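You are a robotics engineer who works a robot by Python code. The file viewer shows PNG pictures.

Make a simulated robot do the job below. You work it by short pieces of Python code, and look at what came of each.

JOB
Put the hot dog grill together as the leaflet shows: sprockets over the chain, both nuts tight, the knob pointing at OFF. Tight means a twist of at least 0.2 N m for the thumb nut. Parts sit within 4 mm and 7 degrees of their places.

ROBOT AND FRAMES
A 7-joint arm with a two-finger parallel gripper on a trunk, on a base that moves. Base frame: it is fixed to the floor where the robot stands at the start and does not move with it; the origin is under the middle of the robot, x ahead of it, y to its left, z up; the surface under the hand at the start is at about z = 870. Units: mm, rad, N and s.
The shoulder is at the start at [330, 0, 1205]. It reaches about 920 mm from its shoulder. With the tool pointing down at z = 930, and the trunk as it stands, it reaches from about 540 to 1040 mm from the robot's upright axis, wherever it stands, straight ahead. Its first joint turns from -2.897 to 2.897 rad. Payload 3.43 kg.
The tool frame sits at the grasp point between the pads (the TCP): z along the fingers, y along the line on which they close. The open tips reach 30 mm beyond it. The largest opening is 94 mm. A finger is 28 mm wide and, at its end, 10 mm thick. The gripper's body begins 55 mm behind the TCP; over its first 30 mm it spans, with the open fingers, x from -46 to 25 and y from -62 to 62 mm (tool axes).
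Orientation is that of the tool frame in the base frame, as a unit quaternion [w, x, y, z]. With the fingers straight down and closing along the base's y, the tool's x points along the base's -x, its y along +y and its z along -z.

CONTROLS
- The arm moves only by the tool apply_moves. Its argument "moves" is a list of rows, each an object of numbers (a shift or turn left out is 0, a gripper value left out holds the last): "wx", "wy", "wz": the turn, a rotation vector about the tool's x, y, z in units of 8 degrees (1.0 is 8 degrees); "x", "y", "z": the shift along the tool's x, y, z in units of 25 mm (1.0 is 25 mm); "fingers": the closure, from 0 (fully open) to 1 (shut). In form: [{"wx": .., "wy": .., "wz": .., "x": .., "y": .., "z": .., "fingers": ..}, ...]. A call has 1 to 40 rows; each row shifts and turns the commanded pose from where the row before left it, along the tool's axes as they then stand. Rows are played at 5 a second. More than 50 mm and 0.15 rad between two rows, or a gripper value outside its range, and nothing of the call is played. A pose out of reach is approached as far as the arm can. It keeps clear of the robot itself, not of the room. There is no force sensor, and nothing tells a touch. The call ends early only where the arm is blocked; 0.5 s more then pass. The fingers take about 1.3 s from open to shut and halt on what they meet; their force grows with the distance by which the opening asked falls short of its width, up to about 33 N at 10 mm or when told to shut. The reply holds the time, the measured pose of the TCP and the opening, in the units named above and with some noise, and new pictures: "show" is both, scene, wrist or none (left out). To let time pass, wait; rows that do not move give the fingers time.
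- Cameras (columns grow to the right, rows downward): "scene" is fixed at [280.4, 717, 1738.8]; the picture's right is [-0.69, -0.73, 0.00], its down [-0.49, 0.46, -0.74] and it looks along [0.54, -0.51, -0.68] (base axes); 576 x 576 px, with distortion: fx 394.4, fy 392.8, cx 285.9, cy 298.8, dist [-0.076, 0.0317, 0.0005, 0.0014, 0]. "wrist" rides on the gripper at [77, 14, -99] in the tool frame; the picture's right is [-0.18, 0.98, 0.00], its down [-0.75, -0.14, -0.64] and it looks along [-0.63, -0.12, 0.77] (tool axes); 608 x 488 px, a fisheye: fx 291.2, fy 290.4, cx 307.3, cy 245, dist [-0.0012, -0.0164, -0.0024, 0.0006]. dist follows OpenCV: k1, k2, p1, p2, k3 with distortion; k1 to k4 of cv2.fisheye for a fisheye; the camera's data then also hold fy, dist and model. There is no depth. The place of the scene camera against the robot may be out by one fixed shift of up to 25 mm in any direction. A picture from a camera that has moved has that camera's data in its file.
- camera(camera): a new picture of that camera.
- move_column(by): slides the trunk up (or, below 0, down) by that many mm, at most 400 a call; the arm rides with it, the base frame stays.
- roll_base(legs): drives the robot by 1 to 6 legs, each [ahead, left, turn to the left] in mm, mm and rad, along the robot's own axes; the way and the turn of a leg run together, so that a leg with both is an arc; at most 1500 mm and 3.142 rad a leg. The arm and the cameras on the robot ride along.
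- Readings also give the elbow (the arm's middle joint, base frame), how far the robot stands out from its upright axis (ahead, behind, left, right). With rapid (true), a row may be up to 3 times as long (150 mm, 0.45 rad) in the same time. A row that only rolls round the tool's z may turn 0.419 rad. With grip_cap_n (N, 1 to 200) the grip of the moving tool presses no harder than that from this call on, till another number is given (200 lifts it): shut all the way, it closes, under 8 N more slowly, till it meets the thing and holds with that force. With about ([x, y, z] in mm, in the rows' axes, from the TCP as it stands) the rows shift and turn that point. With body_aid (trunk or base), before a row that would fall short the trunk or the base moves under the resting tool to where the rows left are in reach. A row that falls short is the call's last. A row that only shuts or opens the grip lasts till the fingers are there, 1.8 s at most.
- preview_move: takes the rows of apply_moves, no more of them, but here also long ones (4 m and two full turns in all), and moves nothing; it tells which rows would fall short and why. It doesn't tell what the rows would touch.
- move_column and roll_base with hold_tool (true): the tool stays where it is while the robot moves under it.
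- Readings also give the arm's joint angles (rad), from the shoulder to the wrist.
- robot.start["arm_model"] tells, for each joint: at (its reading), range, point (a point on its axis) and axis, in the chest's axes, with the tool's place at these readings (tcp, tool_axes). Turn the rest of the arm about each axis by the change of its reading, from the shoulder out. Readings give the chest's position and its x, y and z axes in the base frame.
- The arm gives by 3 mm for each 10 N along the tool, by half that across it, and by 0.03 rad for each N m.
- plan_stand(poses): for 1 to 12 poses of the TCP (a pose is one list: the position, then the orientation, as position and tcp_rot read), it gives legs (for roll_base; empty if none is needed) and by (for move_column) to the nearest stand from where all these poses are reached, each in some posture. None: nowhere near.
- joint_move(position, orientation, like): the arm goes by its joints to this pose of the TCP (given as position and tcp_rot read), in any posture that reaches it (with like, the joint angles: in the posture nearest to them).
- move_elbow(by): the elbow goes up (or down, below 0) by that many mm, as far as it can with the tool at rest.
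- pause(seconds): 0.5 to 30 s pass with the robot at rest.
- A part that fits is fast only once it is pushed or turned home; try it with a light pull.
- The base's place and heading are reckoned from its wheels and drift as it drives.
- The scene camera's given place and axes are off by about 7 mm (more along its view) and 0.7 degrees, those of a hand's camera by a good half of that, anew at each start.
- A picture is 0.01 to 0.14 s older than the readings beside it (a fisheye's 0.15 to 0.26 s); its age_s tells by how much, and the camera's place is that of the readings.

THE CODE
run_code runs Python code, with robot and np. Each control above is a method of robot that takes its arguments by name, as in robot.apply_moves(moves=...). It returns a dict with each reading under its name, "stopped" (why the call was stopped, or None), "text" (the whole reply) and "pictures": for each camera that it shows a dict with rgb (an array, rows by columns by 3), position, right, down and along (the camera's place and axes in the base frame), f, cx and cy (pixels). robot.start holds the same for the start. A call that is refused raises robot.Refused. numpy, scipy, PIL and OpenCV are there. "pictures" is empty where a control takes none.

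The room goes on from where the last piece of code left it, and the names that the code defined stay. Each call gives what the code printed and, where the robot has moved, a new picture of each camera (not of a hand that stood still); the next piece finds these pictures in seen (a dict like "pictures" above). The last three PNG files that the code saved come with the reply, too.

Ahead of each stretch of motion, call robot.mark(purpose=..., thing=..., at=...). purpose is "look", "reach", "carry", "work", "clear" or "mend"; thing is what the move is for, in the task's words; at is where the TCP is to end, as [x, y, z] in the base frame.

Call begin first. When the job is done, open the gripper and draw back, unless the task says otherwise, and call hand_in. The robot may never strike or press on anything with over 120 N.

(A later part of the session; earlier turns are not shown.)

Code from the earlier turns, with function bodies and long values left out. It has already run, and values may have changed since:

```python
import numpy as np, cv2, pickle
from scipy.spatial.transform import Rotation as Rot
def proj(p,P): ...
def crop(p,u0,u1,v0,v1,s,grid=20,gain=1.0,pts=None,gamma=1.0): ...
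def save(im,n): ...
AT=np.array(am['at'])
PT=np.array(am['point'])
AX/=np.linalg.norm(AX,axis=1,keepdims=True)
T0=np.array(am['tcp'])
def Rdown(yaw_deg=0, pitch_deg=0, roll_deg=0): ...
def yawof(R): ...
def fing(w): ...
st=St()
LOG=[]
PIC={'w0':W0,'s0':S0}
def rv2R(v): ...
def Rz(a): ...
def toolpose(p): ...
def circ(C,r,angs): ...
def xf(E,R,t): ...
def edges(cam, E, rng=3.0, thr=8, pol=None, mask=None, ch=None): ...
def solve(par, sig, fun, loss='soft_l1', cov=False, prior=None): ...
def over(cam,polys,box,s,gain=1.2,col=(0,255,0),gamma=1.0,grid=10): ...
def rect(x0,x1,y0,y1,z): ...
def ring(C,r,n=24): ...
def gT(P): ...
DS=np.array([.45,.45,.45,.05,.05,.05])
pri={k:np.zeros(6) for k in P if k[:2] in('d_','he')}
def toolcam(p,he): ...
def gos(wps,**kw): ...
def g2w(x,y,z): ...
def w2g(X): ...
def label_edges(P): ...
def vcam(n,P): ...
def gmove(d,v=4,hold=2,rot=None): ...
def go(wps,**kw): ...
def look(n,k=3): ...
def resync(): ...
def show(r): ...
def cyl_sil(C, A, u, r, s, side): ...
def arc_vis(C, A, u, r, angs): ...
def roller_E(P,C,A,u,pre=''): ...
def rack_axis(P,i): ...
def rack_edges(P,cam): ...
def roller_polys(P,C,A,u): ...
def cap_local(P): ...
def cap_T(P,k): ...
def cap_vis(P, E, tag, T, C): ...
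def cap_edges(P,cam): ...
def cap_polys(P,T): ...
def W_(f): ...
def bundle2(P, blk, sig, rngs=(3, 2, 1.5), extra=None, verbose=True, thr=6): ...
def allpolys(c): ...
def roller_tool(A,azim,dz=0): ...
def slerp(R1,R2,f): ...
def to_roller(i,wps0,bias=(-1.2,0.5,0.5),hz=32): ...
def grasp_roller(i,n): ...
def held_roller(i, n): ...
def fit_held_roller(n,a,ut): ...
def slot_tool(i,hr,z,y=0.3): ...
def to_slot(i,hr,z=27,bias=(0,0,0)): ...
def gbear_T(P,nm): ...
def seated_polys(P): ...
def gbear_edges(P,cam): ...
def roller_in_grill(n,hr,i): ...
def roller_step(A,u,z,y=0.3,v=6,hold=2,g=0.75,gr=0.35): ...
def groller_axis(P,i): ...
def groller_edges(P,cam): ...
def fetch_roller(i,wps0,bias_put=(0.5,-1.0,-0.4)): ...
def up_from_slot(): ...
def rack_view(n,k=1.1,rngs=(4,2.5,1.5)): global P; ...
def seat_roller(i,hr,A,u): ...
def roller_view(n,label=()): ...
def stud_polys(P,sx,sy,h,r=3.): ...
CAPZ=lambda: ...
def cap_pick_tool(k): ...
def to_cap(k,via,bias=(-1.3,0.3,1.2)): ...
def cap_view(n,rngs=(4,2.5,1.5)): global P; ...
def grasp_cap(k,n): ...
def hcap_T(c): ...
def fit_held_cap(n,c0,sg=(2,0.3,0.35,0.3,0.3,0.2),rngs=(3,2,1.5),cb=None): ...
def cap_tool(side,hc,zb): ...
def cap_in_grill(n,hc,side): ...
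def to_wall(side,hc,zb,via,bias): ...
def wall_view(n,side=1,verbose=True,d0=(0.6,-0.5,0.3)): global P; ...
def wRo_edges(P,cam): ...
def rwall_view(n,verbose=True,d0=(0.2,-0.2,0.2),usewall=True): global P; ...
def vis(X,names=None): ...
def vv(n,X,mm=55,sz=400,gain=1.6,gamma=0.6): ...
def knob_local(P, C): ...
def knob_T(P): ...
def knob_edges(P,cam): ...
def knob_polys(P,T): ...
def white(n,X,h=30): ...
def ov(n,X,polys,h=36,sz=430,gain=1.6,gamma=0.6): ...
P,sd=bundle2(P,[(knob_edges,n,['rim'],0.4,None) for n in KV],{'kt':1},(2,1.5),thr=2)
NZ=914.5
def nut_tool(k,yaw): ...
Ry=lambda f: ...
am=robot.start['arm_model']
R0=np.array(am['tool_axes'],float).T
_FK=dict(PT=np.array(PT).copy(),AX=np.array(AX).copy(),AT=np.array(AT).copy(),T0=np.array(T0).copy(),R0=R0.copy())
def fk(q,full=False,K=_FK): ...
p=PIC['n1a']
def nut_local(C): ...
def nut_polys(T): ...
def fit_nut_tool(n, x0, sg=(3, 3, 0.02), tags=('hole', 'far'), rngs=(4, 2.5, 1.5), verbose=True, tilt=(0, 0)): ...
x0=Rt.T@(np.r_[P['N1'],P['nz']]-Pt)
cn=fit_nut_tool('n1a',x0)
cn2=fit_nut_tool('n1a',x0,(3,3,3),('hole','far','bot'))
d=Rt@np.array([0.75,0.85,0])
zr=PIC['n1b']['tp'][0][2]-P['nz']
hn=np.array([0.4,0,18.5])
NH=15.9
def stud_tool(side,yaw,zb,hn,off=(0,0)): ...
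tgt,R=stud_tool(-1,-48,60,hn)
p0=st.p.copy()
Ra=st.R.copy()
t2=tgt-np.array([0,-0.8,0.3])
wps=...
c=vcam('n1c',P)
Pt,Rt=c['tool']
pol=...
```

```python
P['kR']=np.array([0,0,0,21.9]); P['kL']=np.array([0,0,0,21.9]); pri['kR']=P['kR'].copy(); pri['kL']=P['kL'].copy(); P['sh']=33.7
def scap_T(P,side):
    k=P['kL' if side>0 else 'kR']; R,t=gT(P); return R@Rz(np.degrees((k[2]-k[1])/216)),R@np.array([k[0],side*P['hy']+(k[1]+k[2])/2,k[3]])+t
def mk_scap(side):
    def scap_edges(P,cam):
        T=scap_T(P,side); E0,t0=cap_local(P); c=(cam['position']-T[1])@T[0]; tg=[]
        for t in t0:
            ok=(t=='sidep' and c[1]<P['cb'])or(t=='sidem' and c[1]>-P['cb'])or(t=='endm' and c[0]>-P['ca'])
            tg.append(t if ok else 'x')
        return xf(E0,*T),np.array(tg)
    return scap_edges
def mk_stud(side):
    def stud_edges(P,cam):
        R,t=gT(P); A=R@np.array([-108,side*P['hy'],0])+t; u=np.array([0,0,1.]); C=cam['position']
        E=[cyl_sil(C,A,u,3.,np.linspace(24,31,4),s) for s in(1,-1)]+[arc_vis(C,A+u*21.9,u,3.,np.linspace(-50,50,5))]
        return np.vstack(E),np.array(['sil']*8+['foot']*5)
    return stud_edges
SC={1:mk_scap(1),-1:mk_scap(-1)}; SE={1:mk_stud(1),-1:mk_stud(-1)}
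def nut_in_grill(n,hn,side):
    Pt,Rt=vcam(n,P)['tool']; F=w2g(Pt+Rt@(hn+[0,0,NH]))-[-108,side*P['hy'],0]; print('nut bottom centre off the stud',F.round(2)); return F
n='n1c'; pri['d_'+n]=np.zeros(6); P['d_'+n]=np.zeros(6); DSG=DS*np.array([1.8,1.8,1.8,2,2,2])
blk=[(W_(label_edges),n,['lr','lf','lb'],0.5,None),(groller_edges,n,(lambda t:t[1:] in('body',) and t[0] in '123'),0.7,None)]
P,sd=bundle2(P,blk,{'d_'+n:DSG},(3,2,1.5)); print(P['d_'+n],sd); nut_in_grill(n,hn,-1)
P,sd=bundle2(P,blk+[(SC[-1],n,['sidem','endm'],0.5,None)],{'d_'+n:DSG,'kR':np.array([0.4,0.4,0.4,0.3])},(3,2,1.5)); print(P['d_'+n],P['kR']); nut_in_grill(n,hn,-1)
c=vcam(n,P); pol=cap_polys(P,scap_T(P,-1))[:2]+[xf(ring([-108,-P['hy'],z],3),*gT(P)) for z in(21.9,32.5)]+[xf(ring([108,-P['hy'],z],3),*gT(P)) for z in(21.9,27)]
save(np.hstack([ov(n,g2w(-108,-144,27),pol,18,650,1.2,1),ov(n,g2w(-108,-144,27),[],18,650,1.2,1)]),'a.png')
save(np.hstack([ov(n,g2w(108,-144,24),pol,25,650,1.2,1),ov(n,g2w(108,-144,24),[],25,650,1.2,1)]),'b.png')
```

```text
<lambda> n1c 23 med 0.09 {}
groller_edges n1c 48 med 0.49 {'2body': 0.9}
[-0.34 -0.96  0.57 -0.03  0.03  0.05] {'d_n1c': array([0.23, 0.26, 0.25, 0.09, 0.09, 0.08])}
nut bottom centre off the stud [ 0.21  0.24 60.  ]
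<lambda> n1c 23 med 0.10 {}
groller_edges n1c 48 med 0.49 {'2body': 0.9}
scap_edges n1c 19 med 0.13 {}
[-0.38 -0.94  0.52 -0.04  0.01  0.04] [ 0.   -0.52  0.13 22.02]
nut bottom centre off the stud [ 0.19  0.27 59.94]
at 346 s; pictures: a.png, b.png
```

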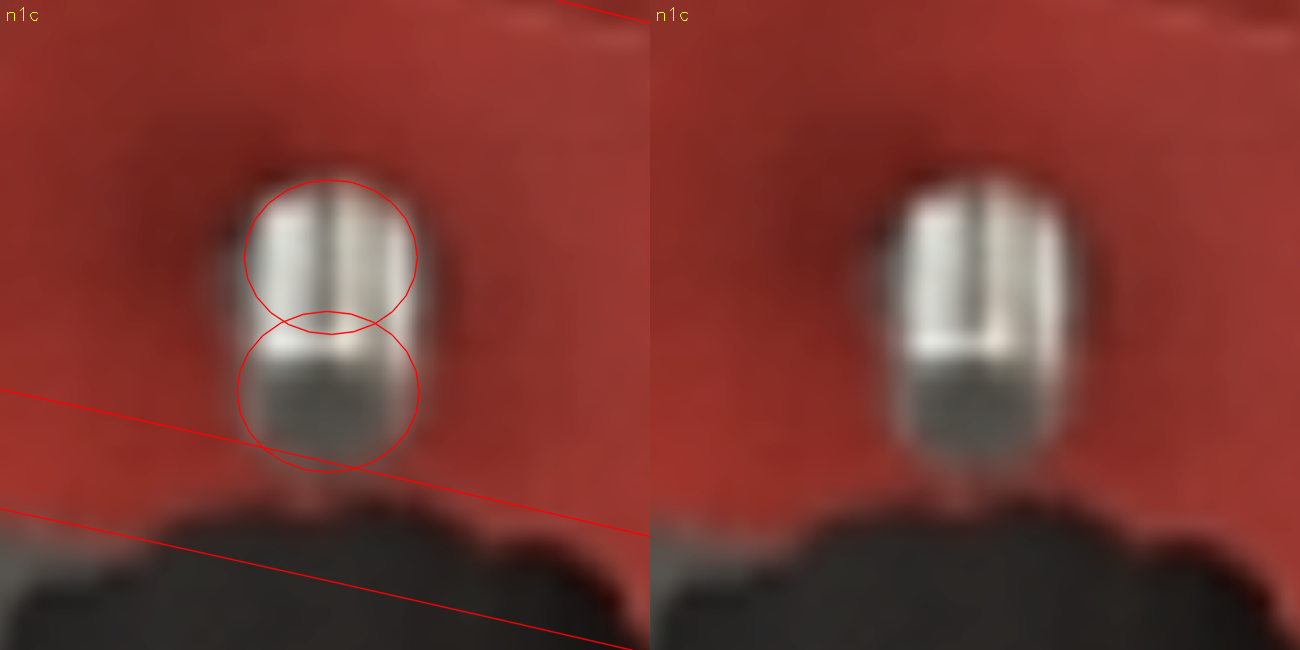

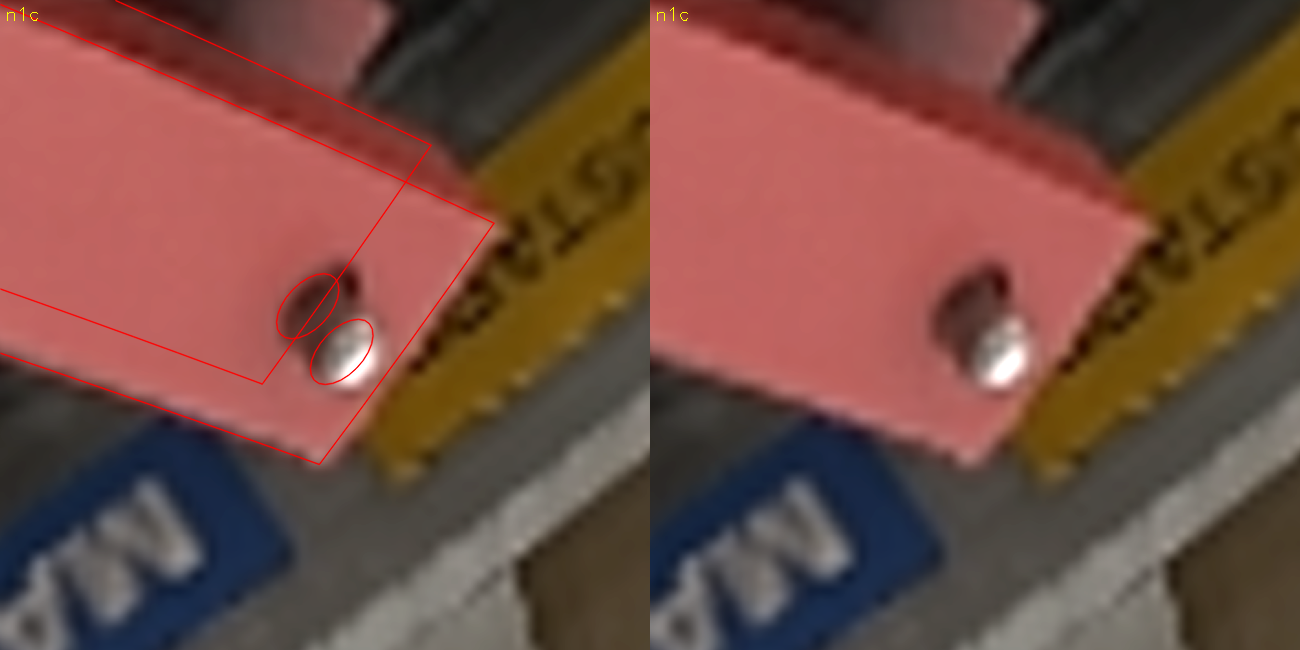

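```python
def stud_view(n,side,verbose=False,lab=('lr','lf','lb'),d0=(-0.2,-0.5,0.4)):
    global P
    pri['d_'+n]=np.r_[d0,0,0,0.]; P['d_'+n]=pri['d_'+n].copy()
    blk=[(W_(label_edges),n,list(lab),0.5,None),(groller_edges,n,(lambda t:t[1:] in('body',) and t[0] in '13'),1.0,None),(SC[side],n,['sidem','sidep','endm'],0.5,None)]
    P,sd=bundle2(P,blk,{'d_'+n:DSG},(3,2,1.5),verbose=verbose); print('d',P['d_'+n].round(2),sd['d_'+n][:3].round(2))
Rg=Rz(P['g'][3]); p0=st.p.copy(); d=Rg@np.array([-0.15,-0.2,-24.0])
gos([(p0+d*[1,1,0.6],st.R,None),(p0+d,st.R,None,5)],v=9,ease=False,hold=2)
look('n1d'); stud_view('n1d',-1,True); F=nut_in_grill('n1d',hn,-1)
```

```text
t 347.5 pos [863.4, -687.9, 1055.7] grip 24.2 q7 -2.8 elb [563.3, -557.9, 1307.9] 
n1d tool [ 861.4  -688.33 1054.41] off [ 0.51 -0.05 -0.51] rot off [0.13 0.16 0.22]
<lambda> n1d 23 med 0.11 {}
groller_edges n1d 29 med 0.20 {}
scap_edges n1d 17 med 0.15 {}
d [ 1.01 -0.93  0.94 -0.02  0.01  0.05] [0.17 0.2  0.25]
nut bottom centre off the stud [ 1.17 -0.72 36.13]
at 348 s; pictures: scene, wrist
```

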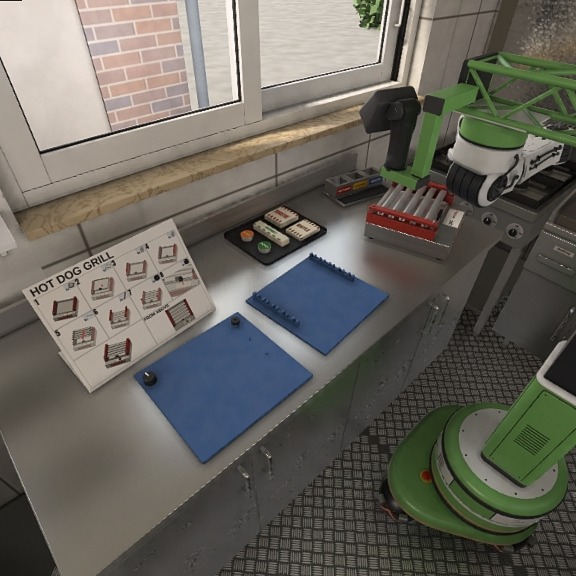

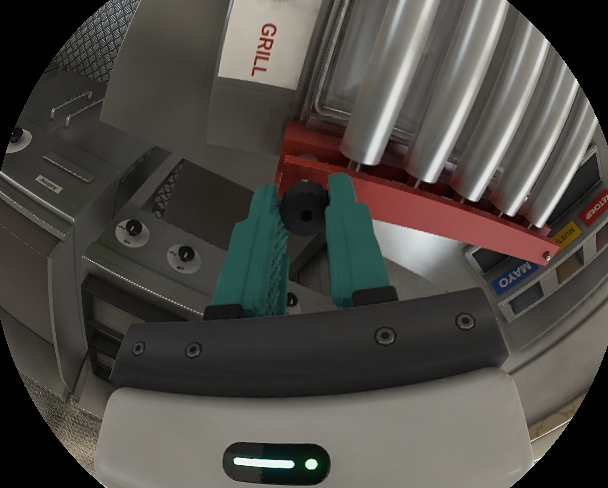

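```python
gmove([-0.95,0.55,-1.6],v=2,hold=2)
look('n1e'); stud_view('n1e',-1); F=nut_in_grill('n1e',hn,-1)
if np.hypot(F[0],F[1])<0.6:
    gmove([-F[0]*0.6,-F[1]*0.6,-4],v=2,hold=2)
    look('n1f'); stud_view('n1f',-1); F=nut_in_grill('n1f',hn,-1); _=fit_nut_tool('n1f',hn)
```

```text
t 348.2 pos [861.8, -688.9, 1053.6] grip 24.2 q7 -2.8 elb [563.0, -561.2, 1308.4] 
n1e tool [ 859.95 -688.47 1053.12] off [ 0.12 -0.43 -0.2 ] rot off [0.08 0.09 0.17]
d [ 1.04 -0.82  0.64 -0.03  0.02  0.08] [0.16 0.2  0.25]
nut bottom centre off the stud [-0.18 -0.37 34.54]
t 349.3 pos [862.5, -687.0, 1049.8] grip 24.2 q7 -2.794 elb [562.6, -559.6, 1305.9] 
n1f tool [ 860.15 -686.81 1050.07] off [0.29 0.98 0.75] rot off [0.07 0.12 0.18]
d [ 0.77 -1.16  0.44 -0.03  0.03  0.06] [0.15 0.19 0.24]
nut bottom centre off the stud [ 0.11  0.9  31.29]
nut in tool [ 0.27  0.07 18.5 ] [0.06 0.08 0.02] {'far': (17, 0.09), 'hole': (18, 0.08)}
at 349 s; pictures: scene, wrist
```

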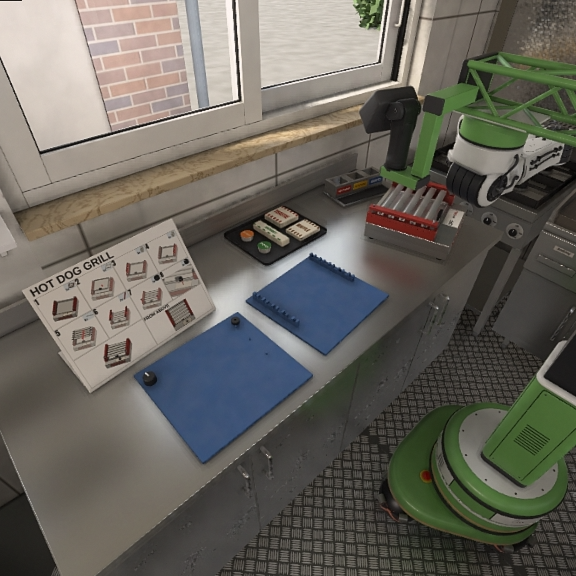

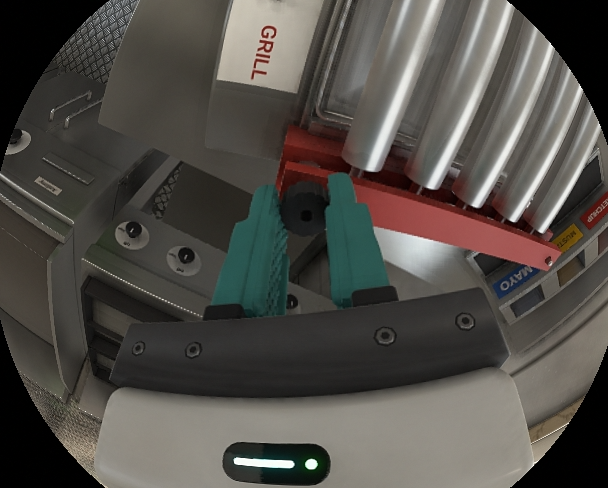

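```python
gmove([0,0.1,-3],v=2,hold=2)
look('n1g'); stud_view('n1g',-1); F=nut_in_grill('n1g',hn,-1); _=fit_nut_tool('n1g',hn)
print('total off',PIC['n1g']['off']+P['d_n1g'][:3])
save(np.hstack([crop(PIC[n],265,350,150,245,6,10,1.6,gamma=0.7) for n in('n1e','n1g')]),'a.png')
```

```text
t 350.2 pos [863.0, -687.1, 1046.5] grip 24.2 q7 -2.798 elb [563.4, -561.7, 1307.0] 
n1g tool [ 860.73 -687.23 1046.59] off [0.89 0.47 0.27] rot off [0.07 0.13 0.26]
d [ 0.28 -0.93  1.3  -0.01  0.03  0.  ] [0.15 0.19 0.24]
nut bottom centre off the stud [ 0.14  0.71 28.67]
nut in tool [ 0.29  0.13 18.5 ] [0.06 0.08 0.02] {'far': (18, 0.05), 'hole': (18, 0.09)}
total off [ 1.17 -0.46  1.57]
at 350 s; pictures: scene, wrist, a.png
```

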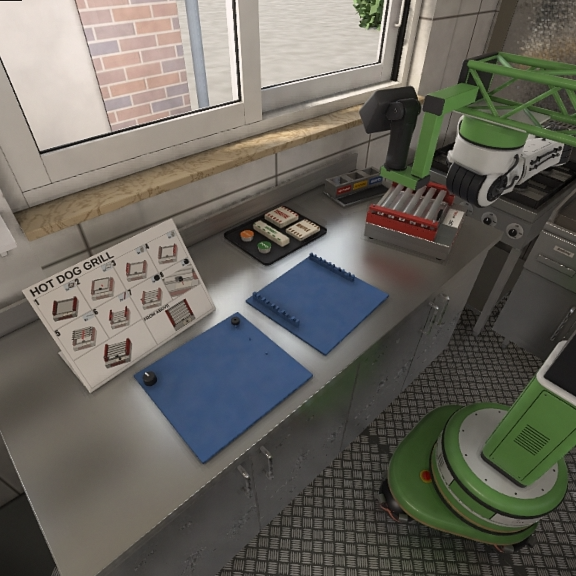

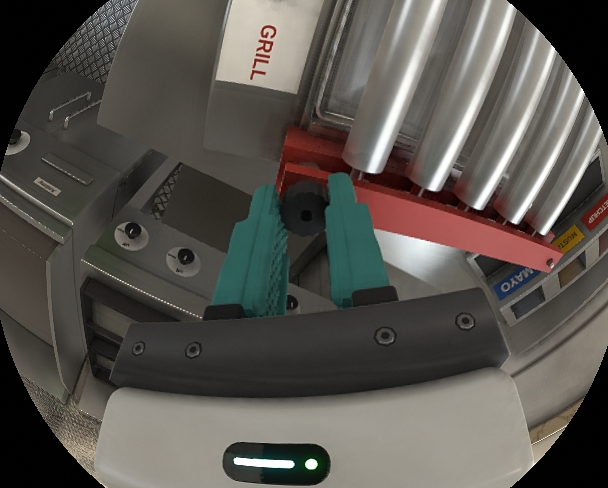

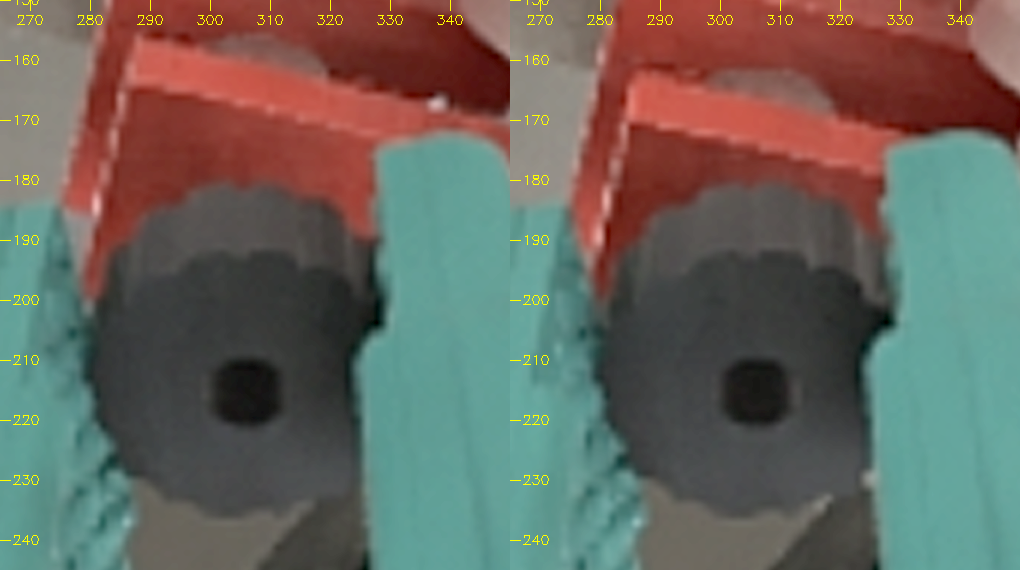

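```python
gmove([0,0.0,-3],v=2,hold=2)
look('n1h'); stud_view('n1h',-1); F=nut_in_grill('n1h',hn,-1); _=fit_nut_tool('n1h',hn)
print('total off',PIC['n1h']['off']+P['d_n1h'][:3])
```

```text
t 351.1 pos [862.7, -687.4, 1046.3] grip 24.2 q7 -2.8 elb [564.0, -560.6, 1305.0] 
n1h tool [ 860.45 -687.98 1045.8 ] off [ 0.61 -0.28  2.48] rot off [0.06 0.1  0.21]
d [ 0.49 -0.58  0.79 -0.01  0.05  0.04] [0.15 0.19 0.24]
nut bottom centre off the stud [-0.03  0.34 27.37]
nut in tool [ 0.36 -0.01 18.5 ] [0.06 0.09 0.02] {'far': (18, 0.05), 'hole': (18, 0.21)}
total off [ 1.1  -0.86  3.27]
at 351 s; pictures: scene, wrist
```

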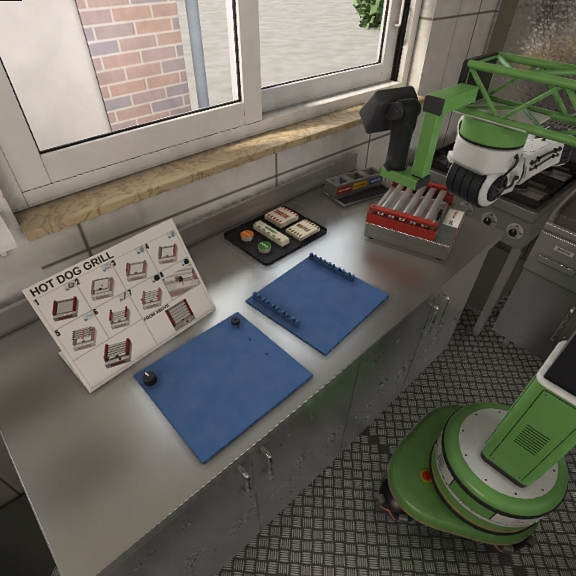

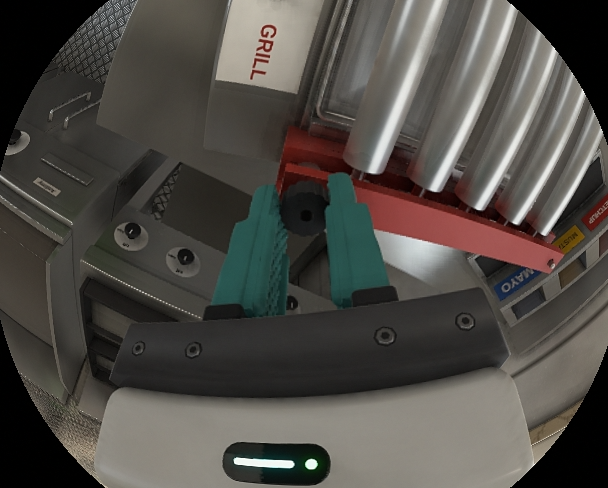

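```python
def spin(deg,step=0.36,fingers=None,hold=2,ease=True,**kw):
    # pure roll round the tool's z; positive = clockwise seen from above
    a=abs(np.radians(deg)); 
    if ease and a>1.5*step:
        n=int(np.ceil(a/step+1.3)); inc=np.ones(n); inc[0]=0.5; inc[-1]=0.4; inc[-2]=0.8
    else: inc=np.ones(int(np.ceil(a/step)))
    inc=inc/inc.sum()*a*np.sign(deg); assert np.abs(inc).max()<0.418
    rows=[dict(wz=float(x/np.radians(8))) for x in inc]+[dict(wz=0.0)]*hold
    if fingers is not None: rows=[dict(r_,fingers=fingers) for r_ in rows]
    t=robot.preview_move(moves=rows)['text']
    if 'every row is in reach' not in t: print('PREVIEW',t); raise RuntimeError('not in reach')
    r=robot.apply_moves(moves=rows,**kw); st.R=st.R@rv2R([0,0,deg]); st.r=r; LOG.append((st.p.copy(),st.R.copy(),{k:v for k,v in r.items() if k!='pictures'})); show(r)
    if r['stopped']: print(r['text']); resync(); raise RuntimeError('stopped')
    return r
robot.mark(purpose='work',thing='thumb nut',at=st.p.round().tolist())
spin(322,0.3)
look('n1i'); print(yawof(st.R)); _=fit_nut_tool('n1i',hn); F=nut_in_grill('n1i',hn,-1)
save(np.hstack([crop(PIC[n],265,350,150,245,6,10,1.6,gamma=0.7) for n in('n1h','n1i')]),'a.png')
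```

```text
t 355.8 pos [862.1, -688.3, 1044.6] grip 24.2 q7 2.82 elb [567.4, -559.3, 1326.6] 
n1i tool [ 859.33 -688.34 1045.39] off [-0.5  -0.64  2.07] rot off [-0.09  0.08 -0.02]
-10.000000000000012
nut in tool [ 0.46 -0.   18.5 ] [0.06 0.05 0.02] {'far': (18, 0.22), 'hole': (18, -0.05)}
nut bottom centre off the stud [-1.67  0.75 26.17]
at 356 s; pictures: scene, wrist, a.png
```

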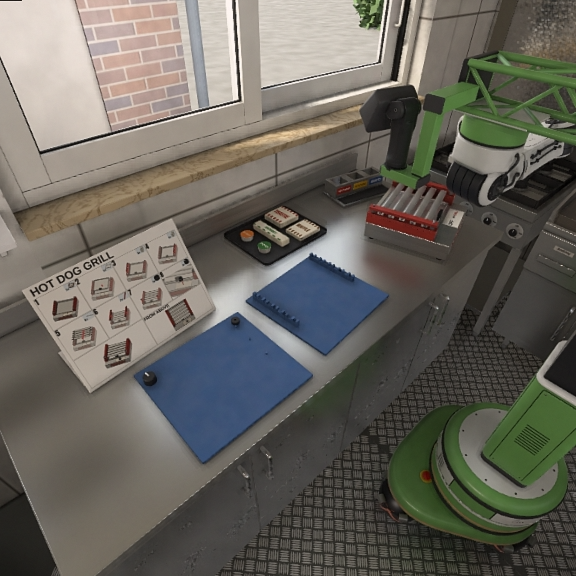

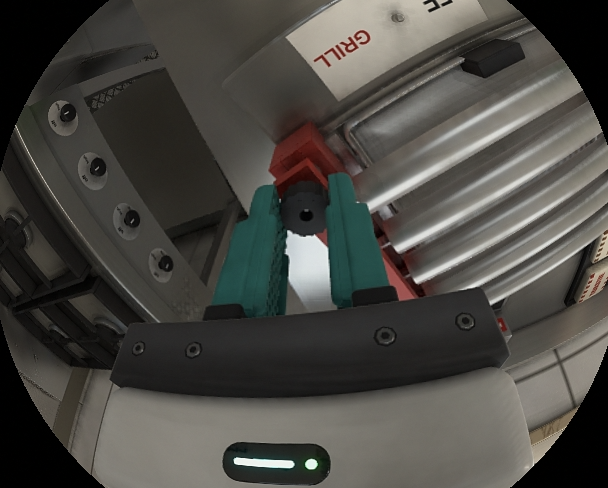

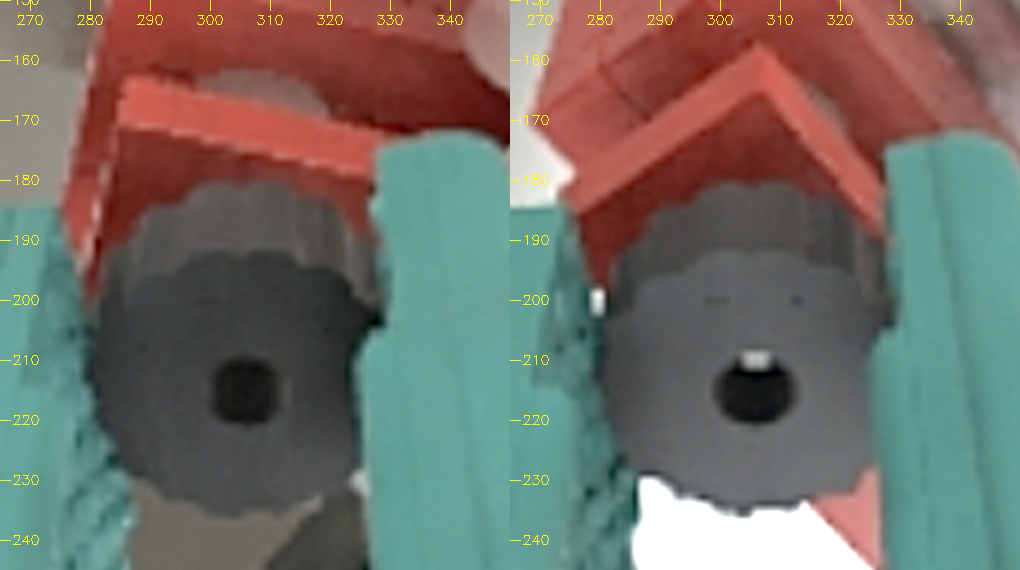

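```python
def stud_view(n,side,verbose=False,lab=('lr','lf','lb','ll'),d0=(0.4,-0.6,0.6),rol='13'):
    global P
    pri['d_'+n]=np.r_[d0,0,0,0.]; P['d_'+n]=pri['d_'+n].copy()
    blk=[(W_(label_edges),n,list(lab),0.5,None),(groller_edges,n,(lambda t:t[1:] in('body',) and t[0] in rol),1.0,None),(SC[side],n,['sidem','sidep','endm'],0.5,None)]
    P,sd=bundle2(P,blk,{'d_'+n:DSG},(3,2,1.5),verbose=verbose); print('d',P['d_'+n].round(2),sd['d_'+n][:3].round(2),'total off',(PIC[n]['off']+P['d_'+n][:3]).round(2))
stud_view('n1i',-1,True); F=nut_in_grill('n1i',hn,-1)
c=vcam('n1i',P); pol=cap_polys(P,scap_T(P,-1))[:2]+[xf(rect(P['lx0'],P['lx1'],P['ly0'],P['ly1'],P['lz']),*gT(P))]
for i in (1,2,3): pol+=roller_polys(P,c['position'],*groller_axis(P,i))
save(over(c,pol,(240,600,0,310),3.6,1.2),'a.png')
```

```text
<lambda> n1i 28 med 0.10 {}
groller_edges n1i 50 med 0.20 {}
scap_edges n1i 1 med 1.05 {'sidem': 1.1}
d [ 1.25 -0.45  0.14  0.01 -0.    0.02] [0.2  0.19 0.26] total off [ 0.74 -1.09  2.21]
nut bottom centre off the stud [-0.61 -0.04 26.31]
at 356 s; pictures: a.png
```

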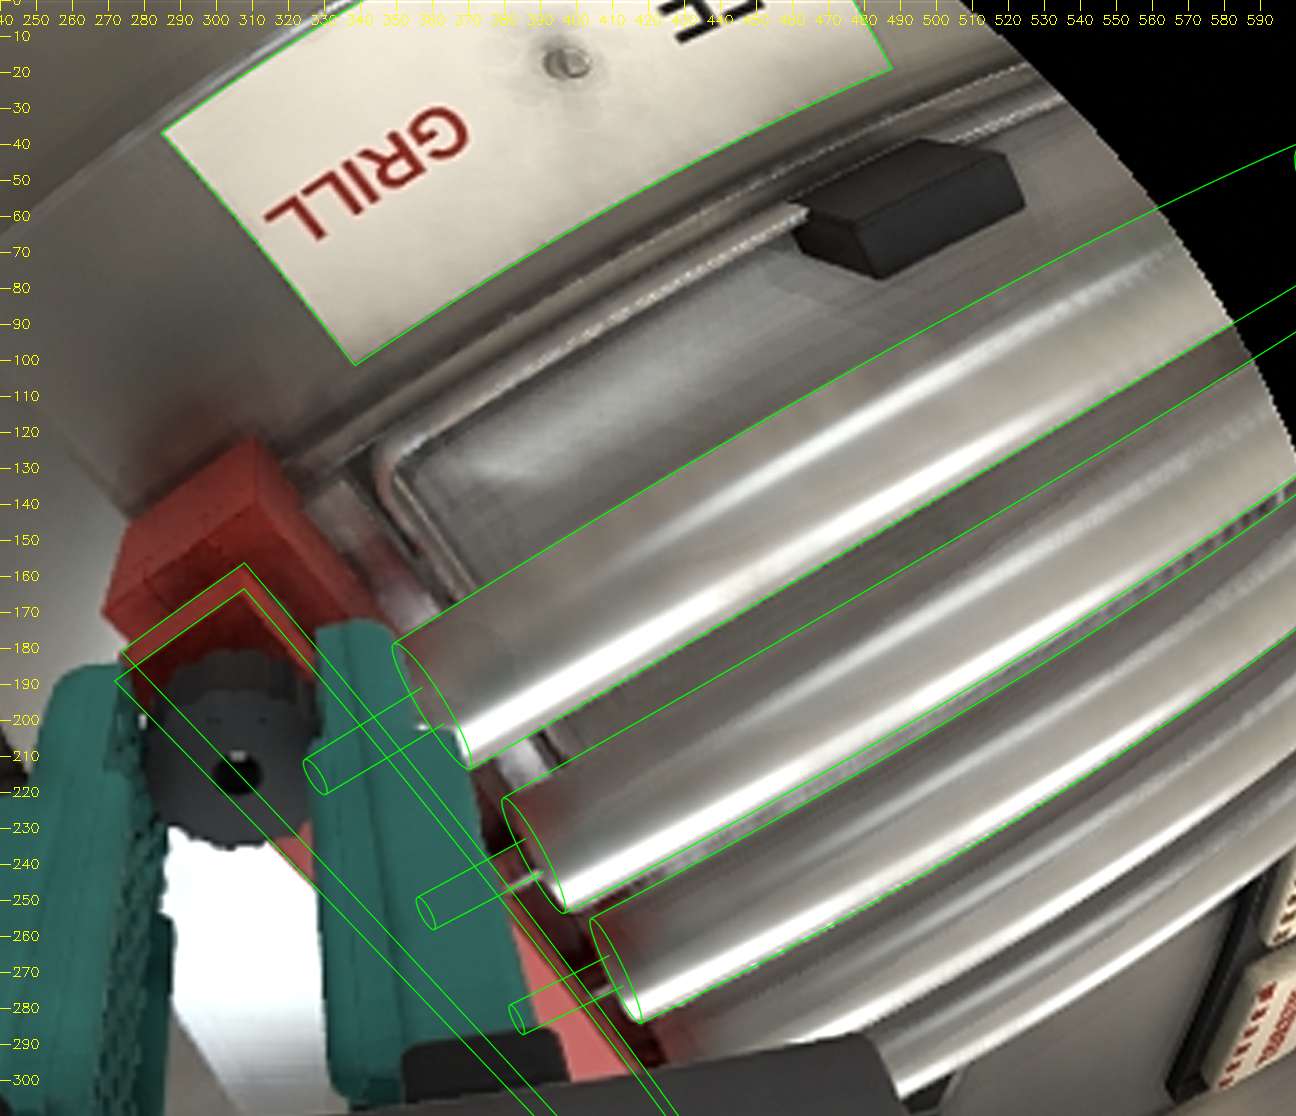

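```python
def rollrows(deg,step):
    a=abs(np.radians(deg)); n=int(np.ceil(a/step+1.3)); inc=np.ones(n); inc[0]=0.5; inc[-1]=0.4; inc[-2]=0.8
    inc=inc/inc.sum()*a*np.sign(deg); assert np.abs(inc).max()<0.418
    return [dict(wz=float(x/np.radians(8))) for x in inc]
def play(rows,**kw):
    t=robot.preview_move(moves=rows)['text']
    if 'every row is in reach' not in t: print('PREVIEW',t); raise RuntimeError('not in reach')
    r=robot.apply_moves(moves=rows,**kw)
    for q in rows:
        st.p=st.p+st.R@np.array([q.get('x',0),q.get('y',0),q.get('z',0)])*25; st.R=st.R@rv2R(8*np.array([q.get('wx',0),q.get('wy',0),q.get('wz',0)]))
    st.r=r; LOG.append((st.p.copy(),st.R.copy(),{k:v for k,v in r.items() if k!='pictures'})); show(r)
    if r['stopped']: print(r['text']); resync(); raise RuntimeError('stopped')
    return r
def shiftrow(d,R=None,**k):
    v=(st.R if R is None else R).T@np.array(d,float)/25; return dict(x=float(v[0]),y=float(v[1]),z=float(v[2]),**k)
def nut_seen(n,side,z0,lab=('lr','lf','lb','ll')):
    # the nut on its stud, seen with open fingers: height from the hole's place on the stud's axis
    global P
    c=vcam(n,P); R,t=gT(P); X={'c':np.array([0,0,z0])}
    for rg in(4,2.5,1.5):
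        T=lambda X:(R,R@np.array([-108+X['c'][0],side*P['hy']+X['c'][1],X['c'][2]+NH])+t)
        E0,tag=nut_local((c['position']-T(X)[1])@R); m,nn,ok=edges(c,xf(E0,*T(X)),rg,3,mask=PIC[n]['mask']); ok&=np.isin(tag,('hole','far')); sig=np.where(tag[ok]=='hole',0.3,0.7)
        X,s_=solve(X,{'c':np.array([0.15,0.15,3])},lambda X:((proj(c,xf(E0[ok,:3],*T(X)))-m[ok])*nn[ok]).sum(1)/sig,'cauchy',True,{'c':np.array([0,0,z0])})
    Pt,Rt=c['tool']; q=Rt.T@(T(X)[1]-Pt); print('nut bottom',X['c'].round(2),s_['c'].round(2),'in tool',q.round(2)); return X['c'],q
play([shiftrow([0,0,1.0]),dict(fingers=fing(33))]+rollrows(-322,0.4)+[dict(wz=0.)]*2)
look('n1j'); stud_view('n1j',-1); a,q=nut_seen('n1j',-1,26.3)
save(np.hstack([crop(PIC[n],265,350,150,245,6,10,1.6,gamma=0.7) for n in('n1h','n1j')]),'a.png')
```

```text
t 360.3 pos [862.2, -687.7, 1044.8] grip 33.2 q7 -2.791 elb [562.6, -559.9, 1297.2] 
n1j tool [ 859.97 -687.48 1044.9 ] off [0.14 0.22 0.58] rot off [ 0.01  0.13 -0.09]
d [ 1.27 -1.01  0.89 -0.    0.01 -0.04] [0.15 0.19 0.23] total off [ 1.41 -0.79  1.47]
nut bottom [ 0.03 -0.03 26.  ] [0.06 0.14 0.21] in tool [ 0.23 -0.39 19.07]
at 360 s; pictures: scene, wrist, a.png
```

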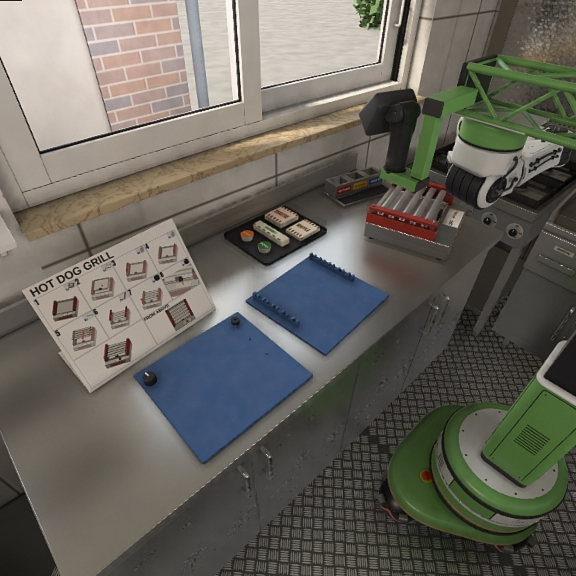

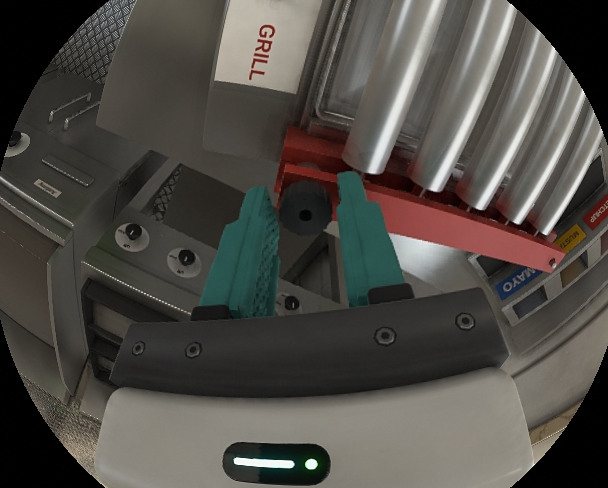

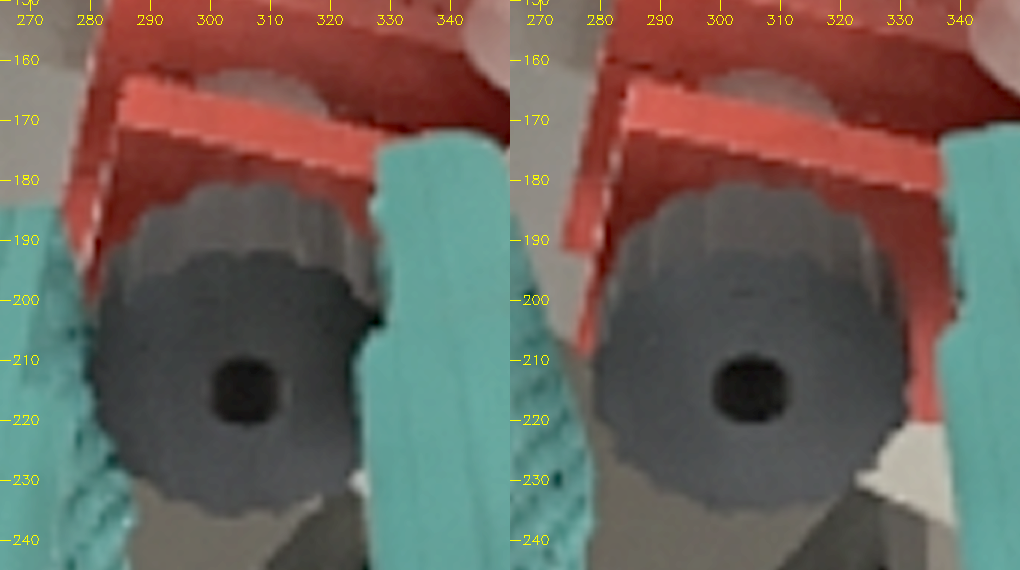

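```python
play([dict(fingers=1.0),dict(y=-0.3/25,z=1.5/25)]+rollrows(322,0.36)+[dict(wz=0.)]*2)
look('n1k'); stud_view('n1k',-1); h_=fit_nut_tool('n1k',[0.3,0,19.0]); F=nut_in_grill('n1k',h_,-1); a,q=nut_seen('n1k',-1,24.7)
save(np.hstack([crop(PIC[n],265,350,150,245,6,10,1.6,gamma=0.7) for n in('n1i','n1k')]),'a.png')
```

```text
t 365.3 pos [862.1, -688.5, 1044.5] grip 24.3 q7 2.813 elb [571.0, -557.4, 1332.1] 
n1k tool [ 859.68 -688.61 1044.34] off [ 0.06 -0.71  1.52] rot off [-0.13  0.01 -0.09]
d [ 0.77  0.02  0.07  0.02 -0.01 -0.03] [0.2  0.18 0.26] total off [ 0.83 -0.69  1.58]
nut in tool [-0.43 -0.11 19.  ] [0.06 0.05 0.02] {'far': (19, 0.4), 'hole': (18, -0.05)}
nut bottom centre off the stud [ 0.05 -0.32 24.68]
nut bottom [-0.08 -0.14 24.96] [0.12 0.1  0.22] in tool [-0.24 -0.04 18.72]
at 365 s; pictures: scene, wrist, a.png
```

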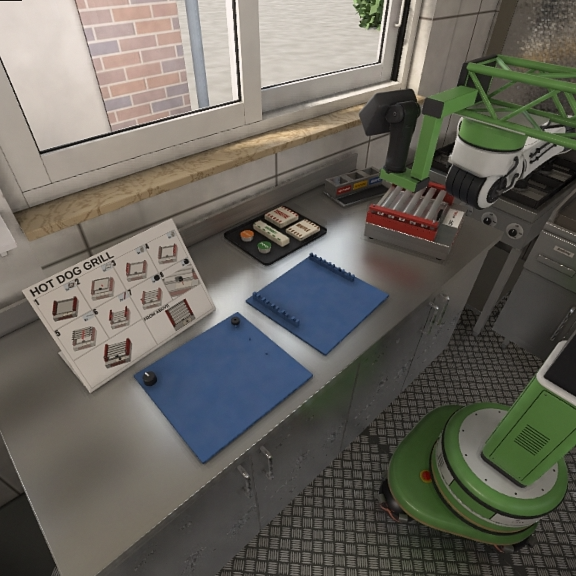

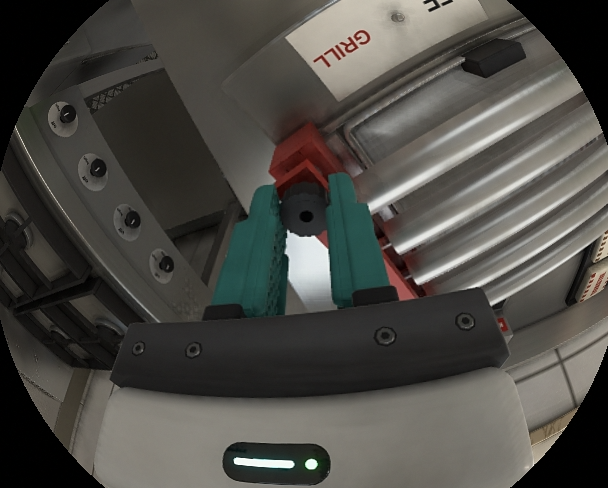

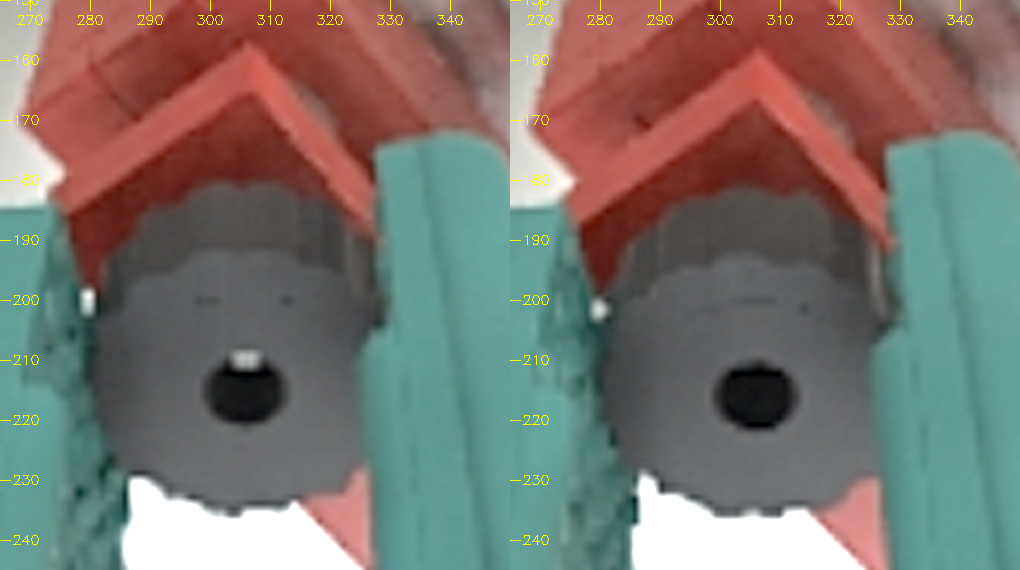

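```python
def restroke(deg_back,deg_fwd,dz=1.35,step=0.36,w=33):
    play([dict(fingers=fing(w))]+rollrows(-deg_back,0.4)+[dict(wz=0.),dict(fingers=1.0)])
    return play([dict(z=dz/25)]+rollrows(deg_fwd,step)+[dict(wz=0.)]*2)
restroke(322,322)
look('n1l'); stud_view('n1l',-1); a,q=nut_seen('n1l',-1,23.5)
save(np.hstack([crop(PIC[n],265,350,150,245,6,10,1.6,gamma=0.7) for n in('n1k','n1l')]),'a.png')
```

```text
t 370.3 pos [862.1, -687.9, 1043.8] grip 25.0 q7 -2.791 elb [566.8, -560.9, 1299.5] 
t 374.4 pos [862.6, -687.1, 1041.8] grip 25.0 q7 2.822 elb [567.8, -558.8, 1331.4] 
n1l tool [ 860.84 -688.44 1041.85] off [ 1.23 -0.54  0.38] rot off [-0.05 -0.02 -0.38]
d [ 0.34 -0.54  0.55 -0.04 -0.02  0.16] [0.19 0.18 0.26] total off [ 1.57 -1.08  0.93]
nut bottom [-0.28 -0.38 23.74] [0.12 0.1  0.21] in tool [ 0.63 -0.1  17.94]
at 374 s; pictures: scene, wrist, a.png
```

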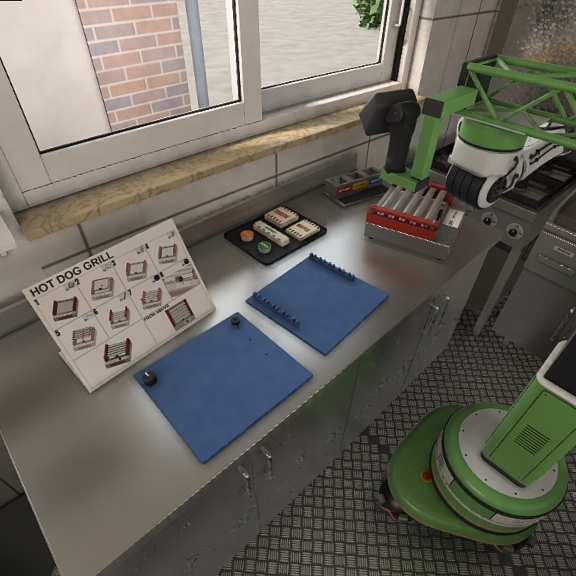

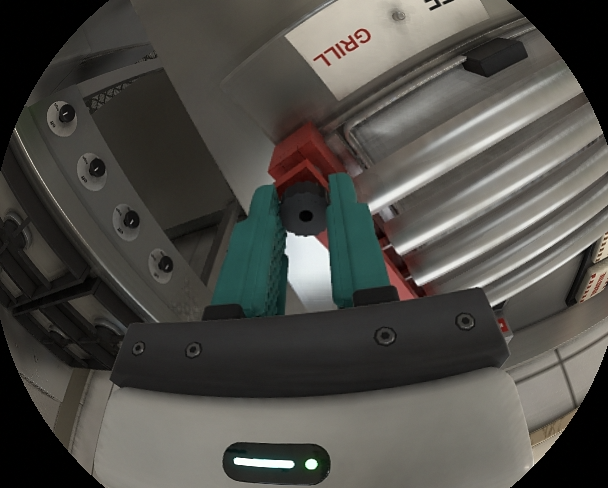

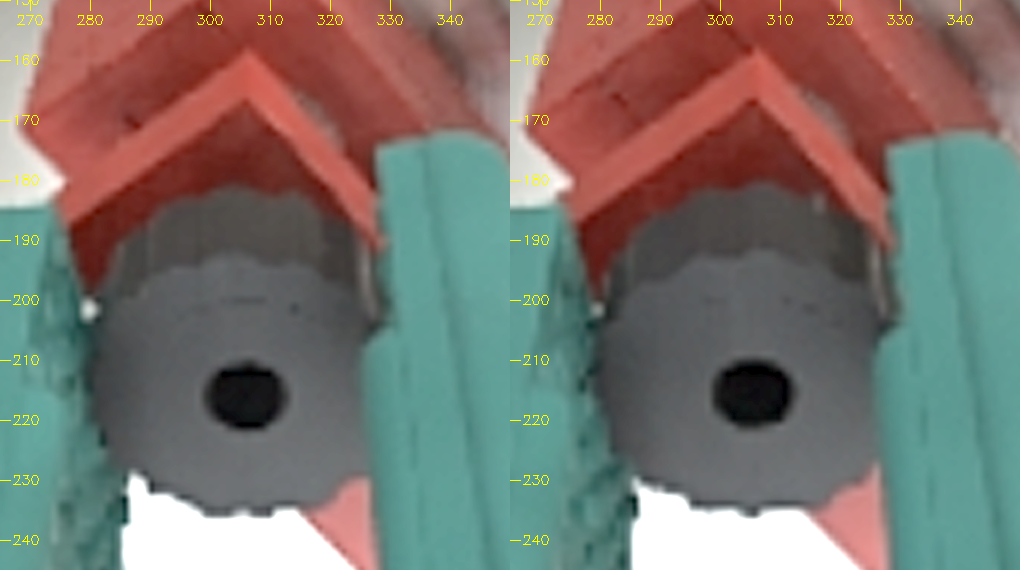

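```python
def knurl(n,c):
    # phase of the knurl in the tool frame, from the nut's outline
    cam=toolcam(PIC[n],P['he']); Rn=np.diag([1.,-1,-1]); C=(cam['position']-c)@Rn; out=[]
    for A,angs in((np.zeros(3),180+np.arange(-48,40,2.)),(np.array([0,0,-10.]),np.arange(-50,51,2.))):
        E0=arc_vis(C,A,np.array([0,0,1.]),12.6,angs); E=xf(E0,Rn,c); m,nn,ok=edges(cam,E,2.0,2,mask=PIC[n]['mask'])
        r=((m-proj(cam,E[:,:3]))*nn).sum(1); a=np.arctan2(E0[:,1],E0[:,0])
        if ok.sum()<15: out.append(None); continue
        M=np.c_[np.cos(NT*a),np.sin(NT*a),np.ones_like(a),angs-angs.mean()][ok]; s_=np.linalg.lstsq(M,r[ok],rcond=None)[0]
        out.append((round(float(np.degrees(np.arctan2(s_[1],s_[0]))/NT%(360/NT)),1),round(float(np.hypot(*s_[:2])),2)))
    return out
for NT in(12,14,16,18,20): print(NT,[knurl(n,np.array(c_)) for n,c_ in(('n1b',[0.4,0,18.5]),('n1i',[0.46,0,18.5]),('n1k',[-0.24,-0.04,18.72]))])
NT=16
play([dict(fingers=fing(33))]+rollrows(-322,0.4)+[dict(wz=0.),dict(fingers=1.0)],grip_cap_n=20)
look('n1m'); stud_view('n1m',-1); a,q=nut_seen('n1m',-1,23.5); print(knurl('n1m',q))
play([dict(z=1.2/25)]+rollrows(322,0.3)+[dict(wz=0.)]*2)
look('n1n'); stud_view('n1n',-1); a,q=nut_seen('n1n',-1,22.3); print(knurl('n1n',q))
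save(np.hstack([crop(PIC[n],265,350,150,245,6,10,1.6,gamma=0.7) for n in('n1m','n1n')]),'a.png')
```

```text
12 [[(9.9, 0.11), (18.7, 0.24)], [(12.6, 0.14), (26.5, 0.23)], [(11.3, 0.25), (2.3, 0.14)]]
14 [[(5.4, 0.43), (4.1, 0.42)], [(6.3, 0.38), (3.4, 0.42)], [(23.8, 0.15), (20.8, 0.45)]]
16 [[(3.2, 0.54), (1.7, 0.56)], [(3.7, 0.47), (3.2, 0.67)], [(17.5, 0.43), (16.5, 0.49)]]
18 [[(1.4, 0.38), (3.2, 0.19)], [(1.5, 0.32), (3.3, 0.26)], [(13.7, 0.34), (12.3, 0.26)]]
20 [[(14.4, 0.01), (6.0, 0.08)], [(13.7, 0.06), (9.7, 0.24)], [(13.8, 0.07), (6.1, 0.13)]]
t 379.7 pos [863.0, -688.2, 1040.2] grip 25.1 q7 -2.794 elb [563.6, -560.9, 1299.6] 
n1m tool [ 860.5  -688.89 1040.92] off [ 0.88 -0.99 -0.55] rot off [ 0.1  -0.09 -0.15]
d [ 0.56 -0.01  0.59 -0.01  0.08  0.12] [0.14 0.18 0.23] total off [ 1.44 -1.    0.04]
nut bottom [-0.01 -0.05 24.12] [0.06 0.14 0.22] in tool [ 0.43 -0.08 16.67]
[(7.4, 0.62), (2.7, 0.43)]
t 384.6 pos [862.7, -687.9, 1040.0] grip 25.0 q7 2.824 elb [569.5, -558.6, 1330.5] 
n1n tool [ 859.78 -688.69 1040.24] off [ 0.17 -0.79 -0.03] rot off [-0.06  0.19 -0.56]
d [ 1.03 -0.17  0.53 -0.01 -0.06  0.11] [0.19 0.18 0.26] total off [ 1.2  -0.95  0.51]
nut bottom [-0.24 -0.29 22.97] [0.12 0.1  0.21] in tool [ 0.2  -0.06 17.09]
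[(6.7, 0.59), (1.3, 0.34)]
at 385 s; pictures: scene, wrist, a.png
```

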